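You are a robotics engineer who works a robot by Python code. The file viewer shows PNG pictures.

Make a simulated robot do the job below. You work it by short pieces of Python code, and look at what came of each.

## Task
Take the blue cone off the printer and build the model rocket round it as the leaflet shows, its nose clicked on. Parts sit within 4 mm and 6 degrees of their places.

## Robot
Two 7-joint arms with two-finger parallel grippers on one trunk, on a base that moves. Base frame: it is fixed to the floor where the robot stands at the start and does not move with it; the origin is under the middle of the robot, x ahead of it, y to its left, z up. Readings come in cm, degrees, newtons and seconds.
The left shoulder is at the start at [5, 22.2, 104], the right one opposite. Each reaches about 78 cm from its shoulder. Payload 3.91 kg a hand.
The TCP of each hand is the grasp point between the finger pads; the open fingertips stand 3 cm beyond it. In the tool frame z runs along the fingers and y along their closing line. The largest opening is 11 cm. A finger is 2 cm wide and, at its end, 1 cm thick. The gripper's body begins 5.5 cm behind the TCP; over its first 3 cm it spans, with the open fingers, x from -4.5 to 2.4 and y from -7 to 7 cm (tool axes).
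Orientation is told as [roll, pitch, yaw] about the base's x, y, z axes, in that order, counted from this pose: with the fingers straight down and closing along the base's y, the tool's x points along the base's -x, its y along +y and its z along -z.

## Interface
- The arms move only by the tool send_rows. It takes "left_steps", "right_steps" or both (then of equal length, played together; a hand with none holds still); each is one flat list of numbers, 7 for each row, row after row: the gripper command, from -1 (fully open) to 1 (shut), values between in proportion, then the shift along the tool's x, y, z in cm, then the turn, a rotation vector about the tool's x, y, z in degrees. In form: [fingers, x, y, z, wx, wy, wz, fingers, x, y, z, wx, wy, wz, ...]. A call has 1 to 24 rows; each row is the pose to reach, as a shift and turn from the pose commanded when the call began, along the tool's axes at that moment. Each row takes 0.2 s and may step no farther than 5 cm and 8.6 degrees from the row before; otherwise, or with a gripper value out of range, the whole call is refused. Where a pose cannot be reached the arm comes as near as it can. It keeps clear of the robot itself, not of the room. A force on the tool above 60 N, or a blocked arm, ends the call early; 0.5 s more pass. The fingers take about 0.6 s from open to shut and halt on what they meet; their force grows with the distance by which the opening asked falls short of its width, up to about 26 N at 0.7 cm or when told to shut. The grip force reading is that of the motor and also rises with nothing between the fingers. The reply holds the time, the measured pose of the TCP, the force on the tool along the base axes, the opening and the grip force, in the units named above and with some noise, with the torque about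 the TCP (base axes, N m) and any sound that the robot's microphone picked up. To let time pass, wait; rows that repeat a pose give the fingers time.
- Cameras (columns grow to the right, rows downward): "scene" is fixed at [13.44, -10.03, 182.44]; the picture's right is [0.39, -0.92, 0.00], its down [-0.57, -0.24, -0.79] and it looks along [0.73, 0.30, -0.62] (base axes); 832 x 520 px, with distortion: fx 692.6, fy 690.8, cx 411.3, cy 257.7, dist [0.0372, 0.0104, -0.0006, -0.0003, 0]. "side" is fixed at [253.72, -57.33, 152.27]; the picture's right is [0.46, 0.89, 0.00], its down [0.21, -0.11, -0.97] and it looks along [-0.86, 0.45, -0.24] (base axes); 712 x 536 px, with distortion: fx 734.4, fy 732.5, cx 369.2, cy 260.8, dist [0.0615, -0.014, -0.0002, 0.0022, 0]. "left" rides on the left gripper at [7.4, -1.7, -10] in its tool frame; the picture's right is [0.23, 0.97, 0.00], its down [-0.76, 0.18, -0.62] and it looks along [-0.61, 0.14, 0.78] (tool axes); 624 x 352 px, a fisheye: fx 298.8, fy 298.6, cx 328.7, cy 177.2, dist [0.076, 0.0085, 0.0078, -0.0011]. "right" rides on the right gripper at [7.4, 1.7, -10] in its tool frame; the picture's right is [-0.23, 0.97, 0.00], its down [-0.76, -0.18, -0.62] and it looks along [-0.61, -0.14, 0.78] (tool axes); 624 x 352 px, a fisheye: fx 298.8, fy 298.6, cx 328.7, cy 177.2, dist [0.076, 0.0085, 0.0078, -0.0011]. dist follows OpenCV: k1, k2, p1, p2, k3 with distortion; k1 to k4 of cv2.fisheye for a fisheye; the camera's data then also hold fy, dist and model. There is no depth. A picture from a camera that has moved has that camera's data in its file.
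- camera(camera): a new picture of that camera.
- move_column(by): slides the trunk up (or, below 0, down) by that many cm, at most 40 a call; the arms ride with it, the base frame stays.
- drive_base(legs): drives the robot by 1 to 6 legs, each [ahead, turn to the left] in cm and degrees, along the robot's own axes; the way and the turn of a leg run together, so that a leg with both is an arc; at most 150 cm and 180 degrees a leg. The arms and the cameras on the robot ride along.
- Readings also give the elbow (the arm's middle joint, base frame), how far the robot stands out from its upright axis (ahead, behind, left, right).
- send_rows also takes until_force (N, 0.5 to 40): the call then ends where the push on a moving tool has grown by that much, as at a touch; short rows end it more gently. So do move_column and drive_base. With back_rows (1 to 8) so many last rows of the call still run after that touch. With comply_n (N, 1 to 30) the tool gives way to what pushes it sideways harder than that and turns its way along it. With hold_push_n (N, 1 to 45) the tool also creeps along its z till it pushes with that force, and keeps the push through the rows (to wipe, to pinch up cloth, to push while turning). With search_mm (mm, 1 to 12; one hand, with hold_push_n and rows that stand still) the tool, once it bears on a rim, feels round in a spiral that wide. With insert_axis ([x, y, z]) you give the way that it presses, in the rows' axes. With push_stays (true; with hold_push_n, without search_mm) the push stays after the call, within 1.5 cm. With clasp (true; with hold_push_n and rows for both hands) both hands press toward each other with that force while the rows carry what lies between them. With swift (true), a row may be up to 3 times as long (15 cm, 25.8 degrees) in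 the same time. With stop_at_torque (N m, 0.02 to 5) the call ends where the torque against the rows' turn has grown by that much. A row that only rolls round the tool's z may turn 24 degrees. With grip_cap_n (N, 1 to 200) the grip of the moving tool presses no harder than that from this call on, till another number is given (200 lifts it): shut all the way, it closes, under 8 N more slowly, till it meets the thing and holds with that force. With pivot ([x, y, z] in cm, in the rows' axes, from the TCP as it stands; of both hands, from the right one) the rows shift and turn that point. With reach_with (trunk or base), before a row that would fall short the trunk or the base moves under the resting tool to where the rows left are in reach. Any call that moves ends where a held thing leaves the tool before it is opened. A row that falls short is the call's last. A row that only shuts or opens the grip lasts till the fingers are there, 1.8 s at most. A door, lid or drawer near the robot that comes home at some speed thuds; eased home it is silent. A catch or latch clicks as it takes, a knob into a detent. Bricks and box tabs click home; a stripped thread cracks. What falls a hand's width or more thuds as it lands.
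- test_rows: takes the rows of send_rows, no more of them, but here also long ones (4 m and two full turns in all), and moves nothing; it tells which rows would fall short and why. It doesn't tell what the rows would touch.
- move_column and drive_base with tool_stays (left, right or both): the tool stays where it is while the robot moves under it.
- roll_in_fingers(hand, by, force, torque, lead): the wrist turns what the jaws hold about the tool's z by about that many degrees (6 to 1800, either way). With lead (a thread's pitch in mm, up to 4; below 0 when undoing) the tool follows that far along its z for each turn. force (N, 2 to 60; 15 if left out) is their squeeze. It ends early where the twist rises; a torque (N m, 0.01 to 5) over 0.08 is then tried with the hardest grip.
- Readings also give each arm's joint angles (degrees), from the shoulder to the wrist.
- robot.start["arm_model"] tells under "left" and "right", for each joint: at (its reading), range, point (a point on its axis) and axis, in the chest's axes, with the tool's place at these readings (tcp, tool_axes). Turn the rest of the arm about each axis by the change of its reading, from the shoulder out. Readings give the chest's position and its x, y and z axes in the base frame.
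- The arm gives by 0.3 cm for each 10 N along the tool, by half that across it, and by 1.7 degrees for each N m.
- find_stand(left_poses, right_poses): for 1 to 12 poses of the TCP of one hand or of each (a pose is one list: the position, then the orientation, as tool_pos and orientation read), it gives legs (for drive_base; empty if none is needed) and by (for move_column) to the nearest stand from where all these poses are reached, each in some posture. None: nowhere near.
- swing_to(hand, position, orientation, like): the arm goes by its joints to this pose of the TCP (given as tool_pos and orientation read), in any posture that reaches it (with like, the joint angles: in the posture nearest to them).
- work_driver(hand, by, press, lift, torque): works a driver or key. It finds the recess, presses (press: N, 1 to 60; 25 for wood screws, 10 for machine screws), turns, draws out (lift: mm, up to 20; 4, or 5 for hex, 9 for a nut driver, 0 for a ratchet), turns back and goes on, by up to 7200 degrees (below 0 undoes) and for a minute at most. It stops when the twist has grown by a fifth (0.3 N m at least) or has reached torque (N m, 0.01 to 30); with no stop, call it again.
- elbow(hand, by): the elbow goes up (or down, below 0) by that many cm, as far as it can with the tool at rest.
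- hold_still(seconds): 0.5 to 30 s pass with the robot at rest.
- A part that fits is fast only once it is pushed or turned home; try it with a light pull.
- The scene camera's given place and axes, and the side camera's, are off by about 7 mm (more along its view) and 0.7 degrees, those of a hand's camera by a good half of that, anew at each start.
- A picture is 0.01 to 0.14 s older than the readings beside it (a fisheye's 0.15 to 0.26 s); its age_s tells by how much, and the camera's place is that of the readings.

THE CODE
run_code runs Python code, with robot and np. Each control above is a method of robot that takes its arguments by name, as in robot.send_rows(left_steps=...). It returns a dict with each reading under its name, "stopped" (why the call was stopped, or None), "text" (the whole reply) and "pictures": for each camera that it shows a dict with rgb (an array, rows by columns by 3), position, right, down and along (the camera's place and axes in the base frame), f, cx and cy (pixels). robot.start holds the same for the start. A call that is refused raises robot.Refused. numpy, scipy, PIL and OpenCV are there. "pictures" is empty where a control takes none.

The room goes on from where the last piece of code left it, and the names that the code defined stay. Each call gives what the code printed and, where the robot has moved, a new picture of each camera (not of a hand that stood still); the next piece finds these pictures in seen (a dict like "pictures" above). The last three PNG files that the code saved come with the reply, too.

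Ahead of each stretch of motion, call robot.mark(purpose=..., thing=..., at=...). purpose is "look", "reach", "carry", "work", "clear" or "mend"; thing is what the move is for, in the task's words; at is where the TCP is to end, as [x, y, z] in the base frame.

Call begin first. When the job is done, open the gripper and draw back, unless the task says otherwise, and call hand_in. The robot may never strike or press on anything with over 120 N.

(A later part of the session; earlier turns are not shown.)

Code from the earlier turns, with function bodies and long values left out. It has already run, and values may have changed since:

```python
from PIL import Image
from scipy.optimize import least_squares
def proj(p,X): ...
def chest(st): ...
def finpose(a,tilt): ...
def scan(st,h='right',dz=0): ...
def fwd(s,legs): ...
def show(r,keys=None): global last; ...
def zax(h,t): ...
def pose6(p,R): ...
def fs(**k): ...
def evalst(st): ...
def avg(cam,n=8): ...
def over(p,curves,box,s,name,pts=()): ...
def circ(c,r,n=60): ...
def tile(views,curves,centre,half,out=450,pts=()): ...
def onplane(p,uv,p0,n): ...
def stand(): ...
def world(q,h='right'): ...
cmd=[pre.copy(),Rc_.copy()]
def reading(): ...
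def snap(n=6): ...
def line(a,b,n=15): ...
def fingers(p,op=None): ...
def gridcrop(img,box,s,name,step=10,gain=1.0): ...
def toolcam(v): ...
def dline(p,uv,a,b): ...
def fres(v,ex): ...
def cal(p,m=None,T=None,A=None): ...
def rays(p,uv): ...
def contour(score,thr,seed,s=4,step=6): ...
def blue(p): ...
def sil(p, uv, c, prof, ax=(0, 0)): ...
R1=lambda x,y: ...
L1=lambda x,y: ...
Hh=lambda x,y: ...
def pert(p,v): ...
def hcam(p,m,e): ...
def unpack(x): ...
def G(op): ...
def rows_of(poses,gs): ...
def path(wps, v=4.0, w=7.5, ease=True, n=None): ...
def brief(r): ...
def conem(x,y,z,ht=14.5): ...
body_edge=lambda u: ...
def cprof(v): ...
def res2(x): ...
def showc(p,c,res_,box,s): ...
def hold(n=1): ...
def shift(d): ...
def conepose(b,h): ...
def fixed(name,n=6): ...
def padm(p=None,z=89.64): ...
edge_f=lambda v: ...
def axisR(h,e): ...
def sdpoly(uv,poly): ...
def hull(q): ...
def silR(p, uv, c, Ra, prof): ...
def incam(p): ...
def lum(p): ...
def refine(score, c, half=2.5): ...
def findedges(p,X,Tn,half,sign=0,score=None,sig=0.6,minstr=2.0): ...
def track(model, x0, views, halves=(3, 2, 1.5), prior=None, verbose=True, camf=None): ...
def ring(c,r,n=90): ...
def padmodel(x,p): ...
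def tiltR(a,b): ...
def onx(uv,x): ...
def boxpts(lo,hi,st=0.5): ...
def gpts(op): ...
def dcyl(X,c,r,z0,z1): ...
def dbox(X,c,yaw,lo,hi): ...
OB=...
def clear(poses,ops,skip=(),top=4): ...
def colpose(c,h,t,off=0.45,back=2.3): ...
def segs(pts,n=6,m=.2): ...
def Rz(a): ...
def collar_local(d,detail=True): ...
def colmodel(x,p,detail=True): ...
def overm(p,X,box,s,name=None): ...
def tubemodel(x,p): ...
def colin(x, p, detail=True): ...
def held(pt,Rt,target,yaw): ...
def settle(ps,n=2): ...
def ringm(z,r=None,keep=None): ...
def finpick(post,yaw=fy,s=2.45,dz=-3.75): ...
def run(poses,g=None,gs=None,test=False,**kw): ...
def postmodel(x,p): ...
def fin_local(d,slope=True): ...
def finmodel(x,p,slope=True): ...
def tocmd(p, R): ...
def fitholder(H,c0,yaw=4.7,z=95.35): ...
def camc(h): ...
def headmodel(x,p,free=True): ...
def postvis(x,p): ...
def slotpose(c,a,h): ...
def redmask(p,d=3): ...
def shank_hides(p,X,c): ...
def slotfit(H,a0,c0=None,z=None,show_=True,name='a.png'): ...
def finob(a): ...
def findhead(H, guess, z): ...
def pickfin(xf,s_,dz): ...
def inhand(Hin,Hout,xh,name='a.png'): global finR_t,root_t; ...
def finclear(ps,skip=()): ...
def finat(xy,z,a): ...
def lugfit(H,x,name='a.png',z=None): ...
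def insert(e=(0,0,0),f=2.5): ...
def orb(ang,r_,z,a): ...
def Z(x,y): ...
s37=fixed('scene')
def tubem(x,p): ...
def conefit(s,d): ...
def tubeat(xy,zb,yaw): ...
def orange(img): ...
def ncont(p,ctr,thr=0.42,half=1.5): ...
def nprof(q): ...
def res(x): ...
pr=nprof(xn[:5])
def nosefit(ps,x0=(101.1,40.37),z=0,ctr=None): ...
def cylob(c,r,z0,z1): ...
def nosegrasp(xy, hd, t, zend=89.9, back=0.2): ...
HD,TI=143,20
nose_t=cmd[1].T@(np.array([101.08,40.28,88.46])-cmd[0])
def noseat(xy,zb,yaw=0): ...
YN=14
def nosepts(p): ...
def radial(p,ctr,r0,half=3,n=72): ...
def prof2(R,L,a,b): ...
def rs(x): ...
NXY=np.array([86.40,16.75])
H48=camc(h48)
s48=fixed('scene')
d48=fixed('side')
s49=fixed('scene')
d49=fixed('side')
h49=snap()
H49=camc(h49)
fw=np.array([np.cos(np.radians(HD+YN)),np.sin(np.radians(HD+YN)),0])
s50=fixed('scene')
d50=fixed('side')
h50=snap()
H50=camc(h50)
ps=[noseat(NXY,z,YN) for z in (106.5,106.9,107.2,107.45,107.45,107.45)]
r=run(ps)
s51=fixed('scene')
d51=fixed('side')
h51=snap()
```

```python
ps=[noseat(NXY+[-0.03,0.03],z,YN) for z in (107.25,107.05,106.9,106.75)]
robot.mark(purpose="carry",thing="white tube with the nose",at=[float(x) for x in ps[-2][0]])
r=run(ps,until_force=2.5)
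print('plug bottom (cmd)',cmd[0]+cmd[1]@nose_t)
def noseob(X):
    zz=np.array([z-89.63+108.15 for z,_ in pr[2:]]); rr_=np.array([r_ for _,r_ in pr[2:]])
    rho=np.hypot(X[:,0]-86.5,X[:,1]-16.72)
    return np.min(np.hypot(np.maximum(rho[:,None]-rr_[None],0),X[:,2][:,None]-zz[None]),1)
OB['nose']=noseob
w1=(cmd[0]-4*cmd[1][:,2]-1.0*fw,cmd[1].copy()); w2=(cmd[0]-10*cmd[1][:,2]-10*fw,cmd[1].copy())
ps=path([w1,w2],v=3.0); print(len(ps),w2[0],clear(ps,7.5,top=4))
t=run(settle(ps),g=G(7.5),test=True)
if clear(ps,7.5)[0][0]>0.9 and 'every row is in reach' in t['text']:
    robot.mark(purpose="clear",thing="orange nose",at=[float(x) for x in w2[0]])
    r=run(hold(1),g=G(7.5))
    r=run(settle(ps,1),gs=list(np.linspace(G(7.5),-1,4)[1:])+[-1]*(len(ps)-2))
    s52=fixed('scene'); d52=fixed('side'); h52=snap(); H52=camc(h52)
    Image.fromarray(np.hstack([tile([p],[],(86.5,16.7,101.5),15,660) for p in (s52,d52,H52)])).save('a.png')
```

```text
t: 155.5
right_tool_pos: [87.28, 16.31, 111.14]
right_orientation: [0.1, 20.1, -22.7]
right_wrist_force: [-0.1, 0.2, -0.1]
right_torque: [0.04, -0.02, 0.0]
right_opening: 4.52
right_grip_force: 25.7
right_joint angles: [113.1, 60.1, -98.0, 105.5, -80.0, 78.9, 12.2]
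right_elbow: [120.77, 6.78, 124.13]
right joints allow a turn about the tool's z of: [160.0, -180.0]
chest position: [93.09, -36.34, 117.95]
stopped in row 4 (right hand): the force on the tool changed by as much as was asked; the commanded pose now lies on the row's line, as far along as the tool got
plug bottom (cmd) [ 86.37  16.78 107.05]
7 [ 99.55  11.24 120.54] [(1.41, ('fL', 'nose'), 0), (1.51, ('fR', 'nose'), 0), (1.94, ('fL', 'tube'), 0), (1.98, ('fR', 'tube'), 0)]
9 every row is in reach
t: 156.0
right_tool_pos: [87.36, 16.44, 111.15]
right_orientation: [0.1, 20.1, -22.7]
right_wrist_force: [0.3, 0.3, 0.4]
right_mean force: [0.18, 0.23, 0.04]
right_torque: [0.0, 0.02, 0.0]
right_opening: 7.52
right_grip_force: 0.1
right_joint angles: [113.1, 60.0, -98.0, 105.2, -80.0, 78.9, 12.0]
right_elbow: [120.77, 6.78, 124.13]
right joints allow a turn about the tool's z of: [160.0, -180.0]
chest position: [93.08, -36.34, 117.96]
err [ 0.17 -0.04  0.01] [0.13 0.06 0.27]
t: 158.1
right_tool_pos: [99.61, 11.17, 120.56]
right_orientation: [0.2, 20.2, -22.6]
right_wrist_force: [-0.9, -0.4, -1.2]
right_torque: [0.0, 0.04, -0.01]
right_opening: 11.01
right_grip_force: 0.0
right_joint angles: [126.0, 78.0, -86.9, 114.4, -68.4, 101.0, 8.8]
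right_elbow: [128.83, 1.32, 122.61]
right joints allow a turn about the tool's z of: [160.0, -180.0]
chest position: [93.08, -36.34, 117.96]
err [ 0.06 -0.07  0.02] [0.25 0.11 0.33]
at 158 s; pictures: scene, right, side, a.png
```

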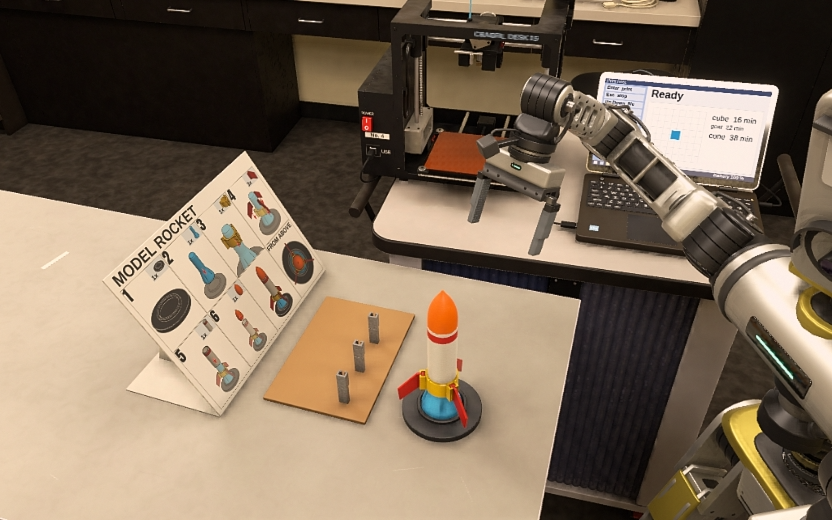

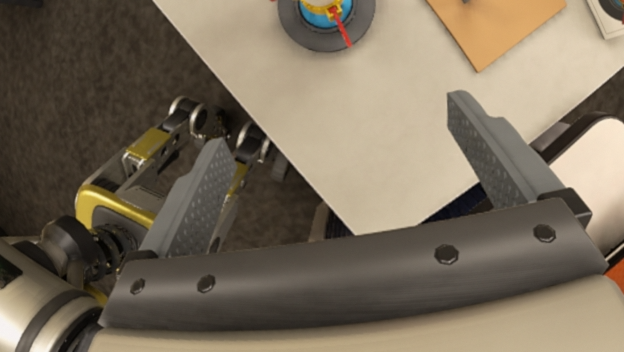

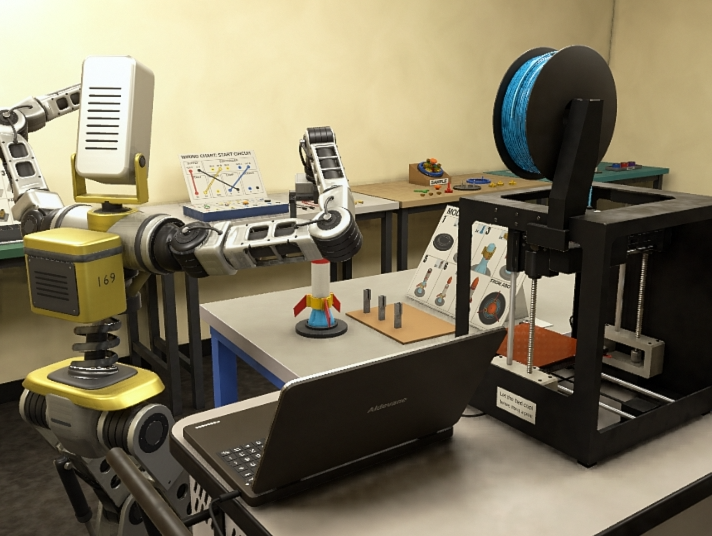

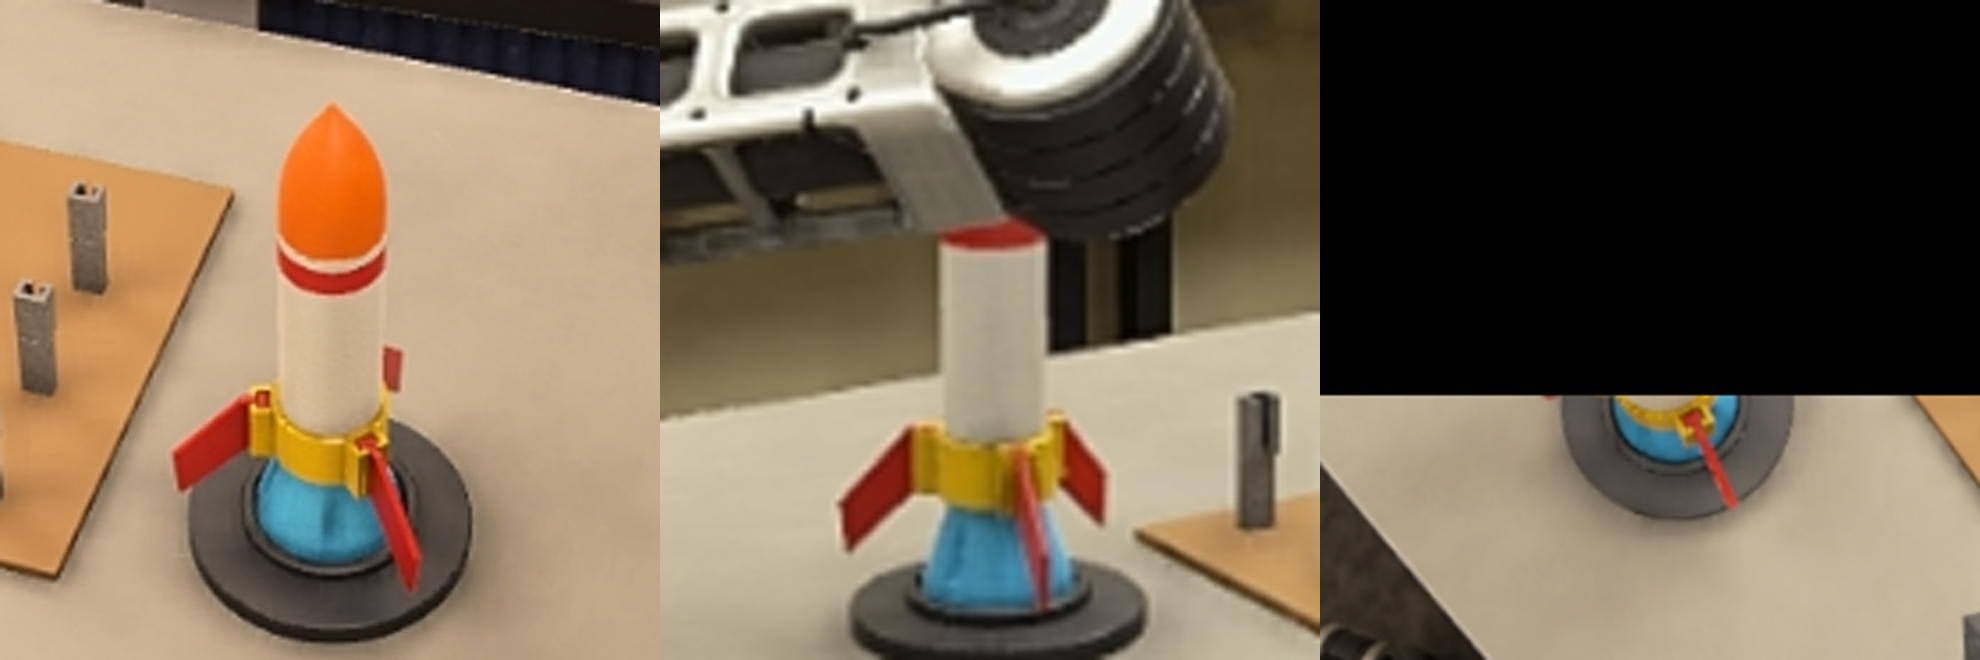

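```python
Cn=ncont(s52,np.array([86.5,16.7,111.]))
u0=proj(s52,np.array([86.5,16.7,109.]))[0]
Cn=Cn[Cn[:,1]<u0[1]]
rN=least_squares(lambda x:silR(s52,Cn,np.array([x[0],x[1],108.12-89.63]),np.eye(3),pr[2:]),[86.5,16.7],loss='cauchy',f_scale=0.5); print('nose xy (scene cam, seated height)',rN.x)
cv=[circ((86.58,16.75,z),r_) for z,r_ in ((96.92,2.32),(108.12,2.32),(114.85,0.17))]
a=np.hstack([tile([p],cv,(86.5,16.7,101.5),15,600) for p in (s52,d52)]+[tile([s52],[],(90,58,100),17,600)])
b=np.hstack([tile([p],[],(86.5,16.7,94),8,600) for p in (s37,s52,d52)])
Image.fromarray(np.vstack([a,b])).save('a.png')
s0=robot.start['pictures']['scene']['rgb']; d0=robot.start['pictures']['side']['rgb']
Image.fromarray(np.vstack([np.hstack([s0,d0[:520]]),np.hstack([s52['rgb'].astype(np.uint8),d52['rgb'].astype(np.uint8)[:520]])])).save('b.png')
```

```text
nose xy (scene cam, seated height) [86.74 16.95]
at 158 s; pictures: a.png, b.png
```

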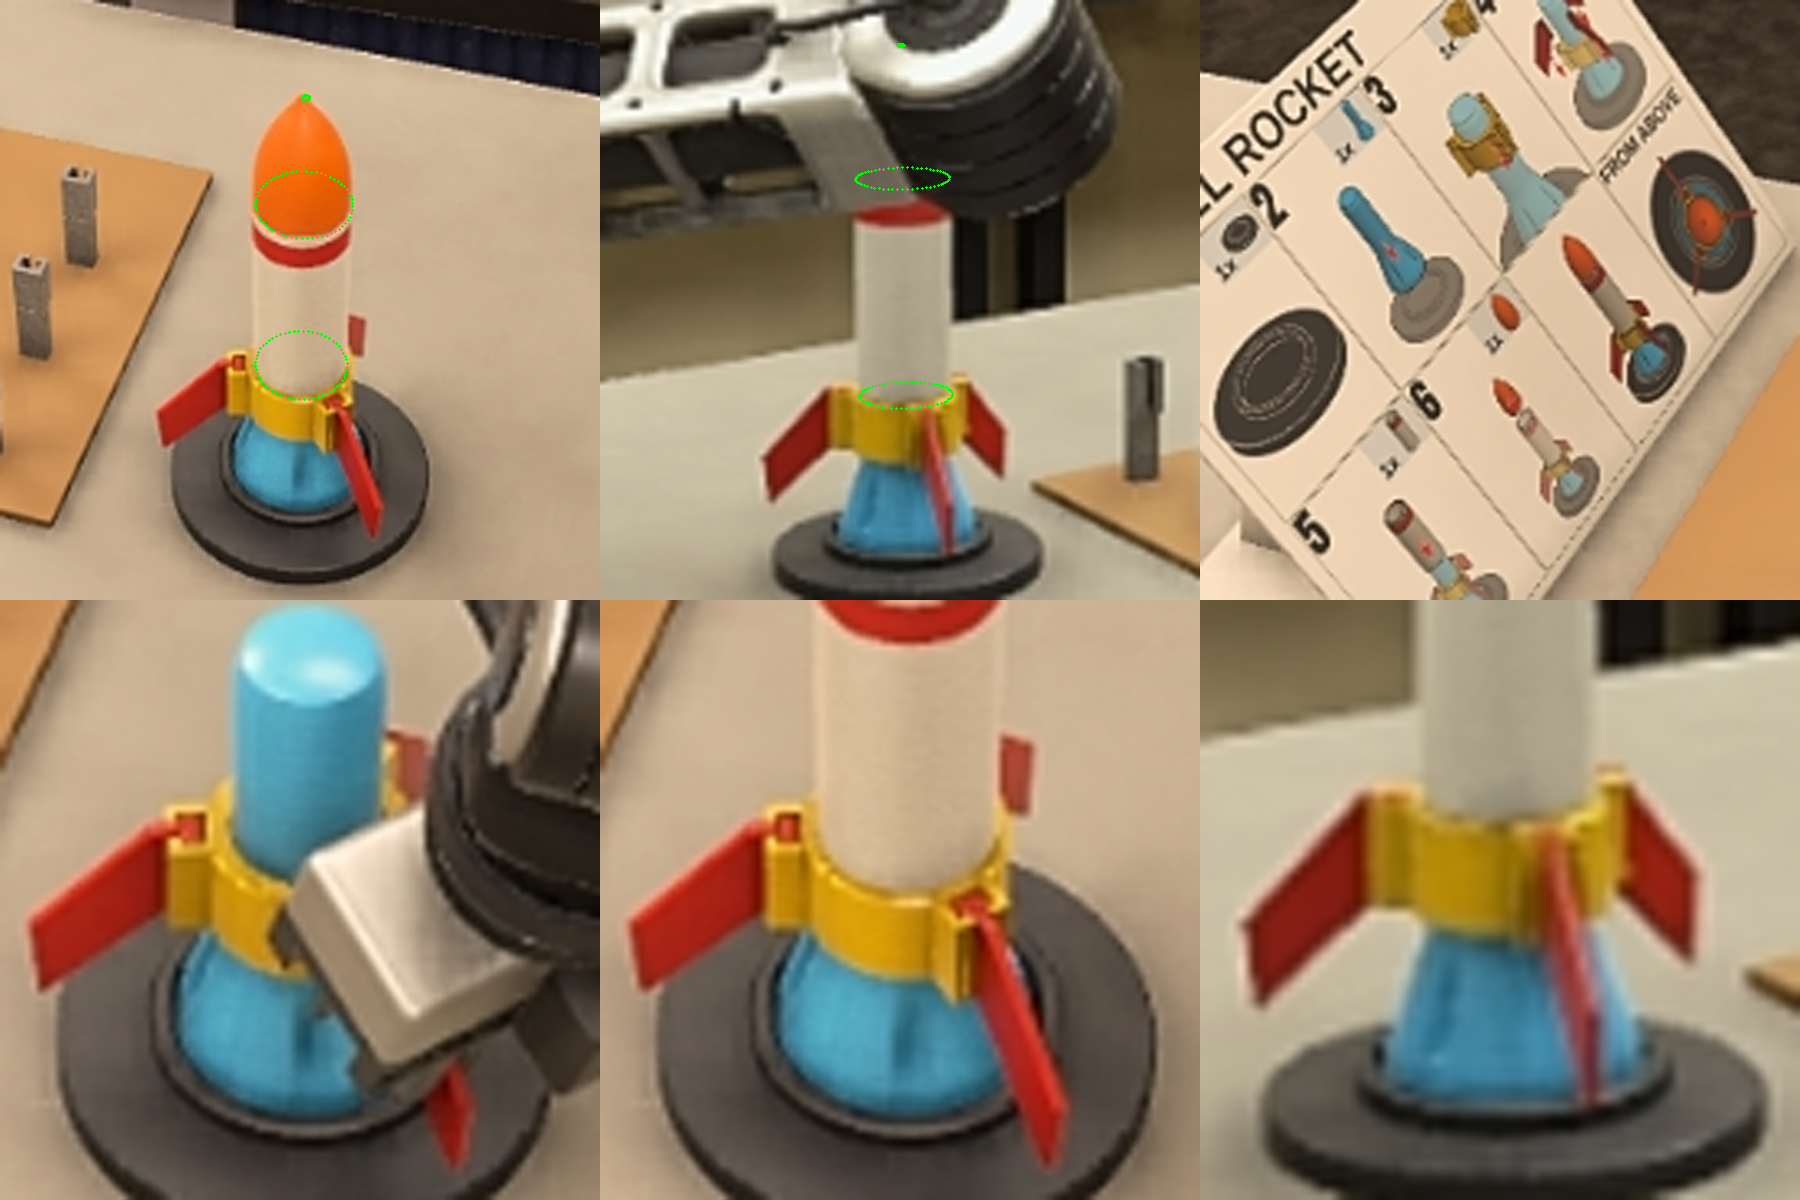

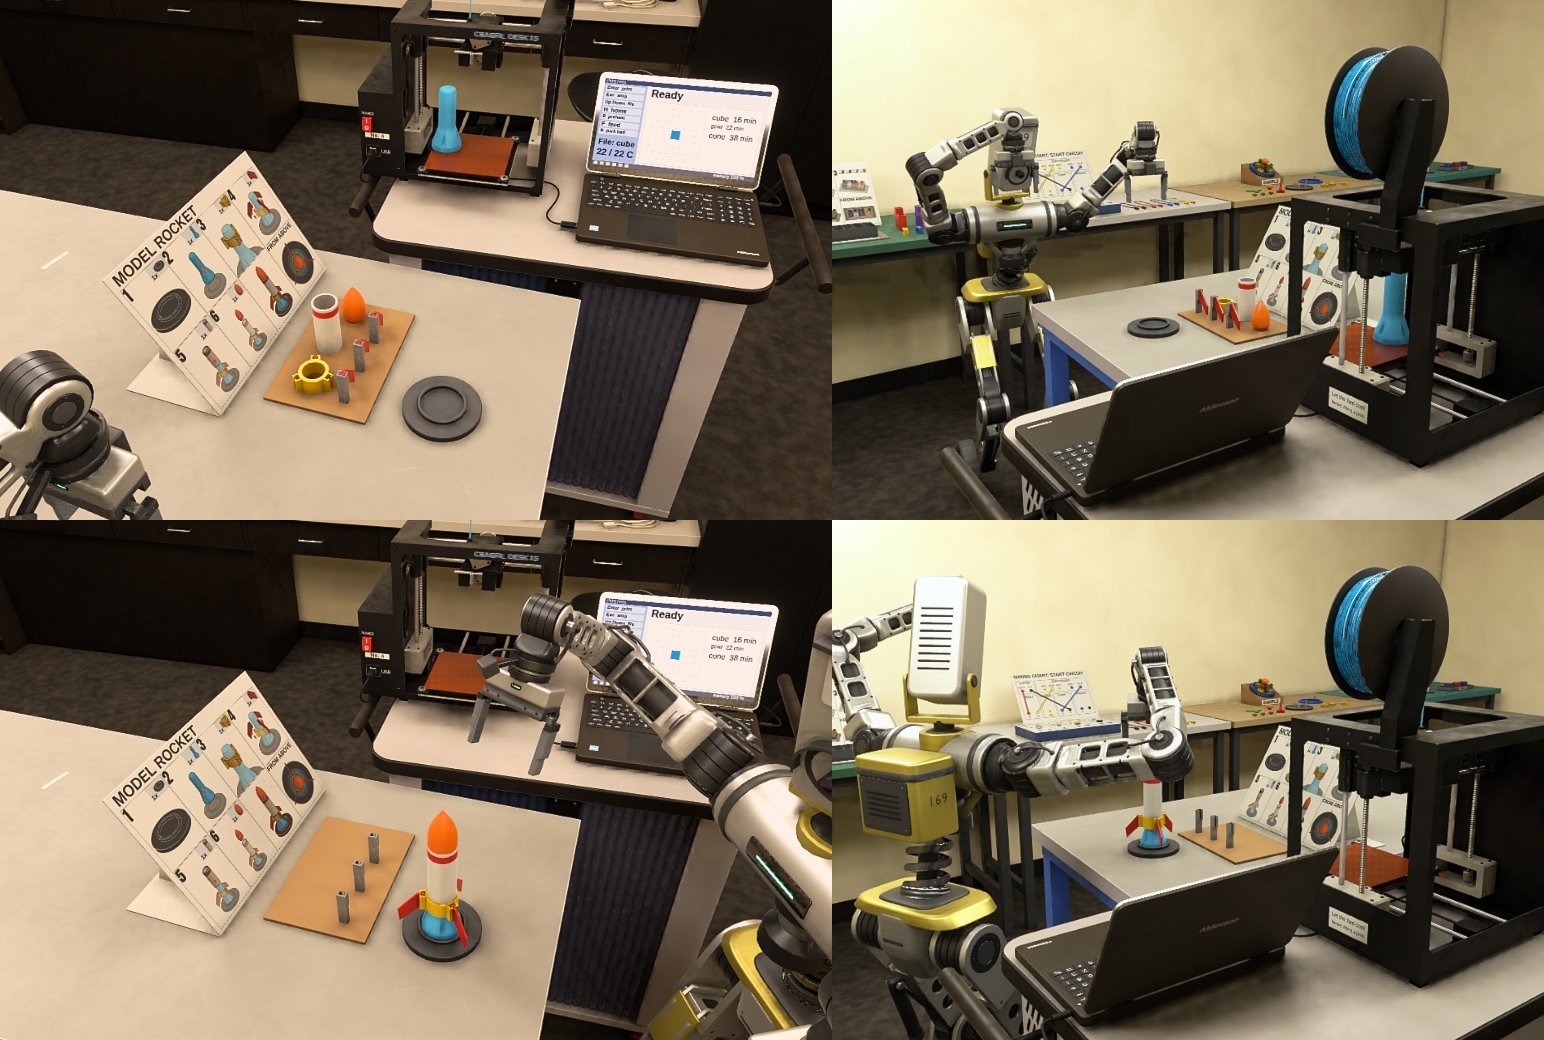

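Request:
hand_in()

```text
Handed in.
```

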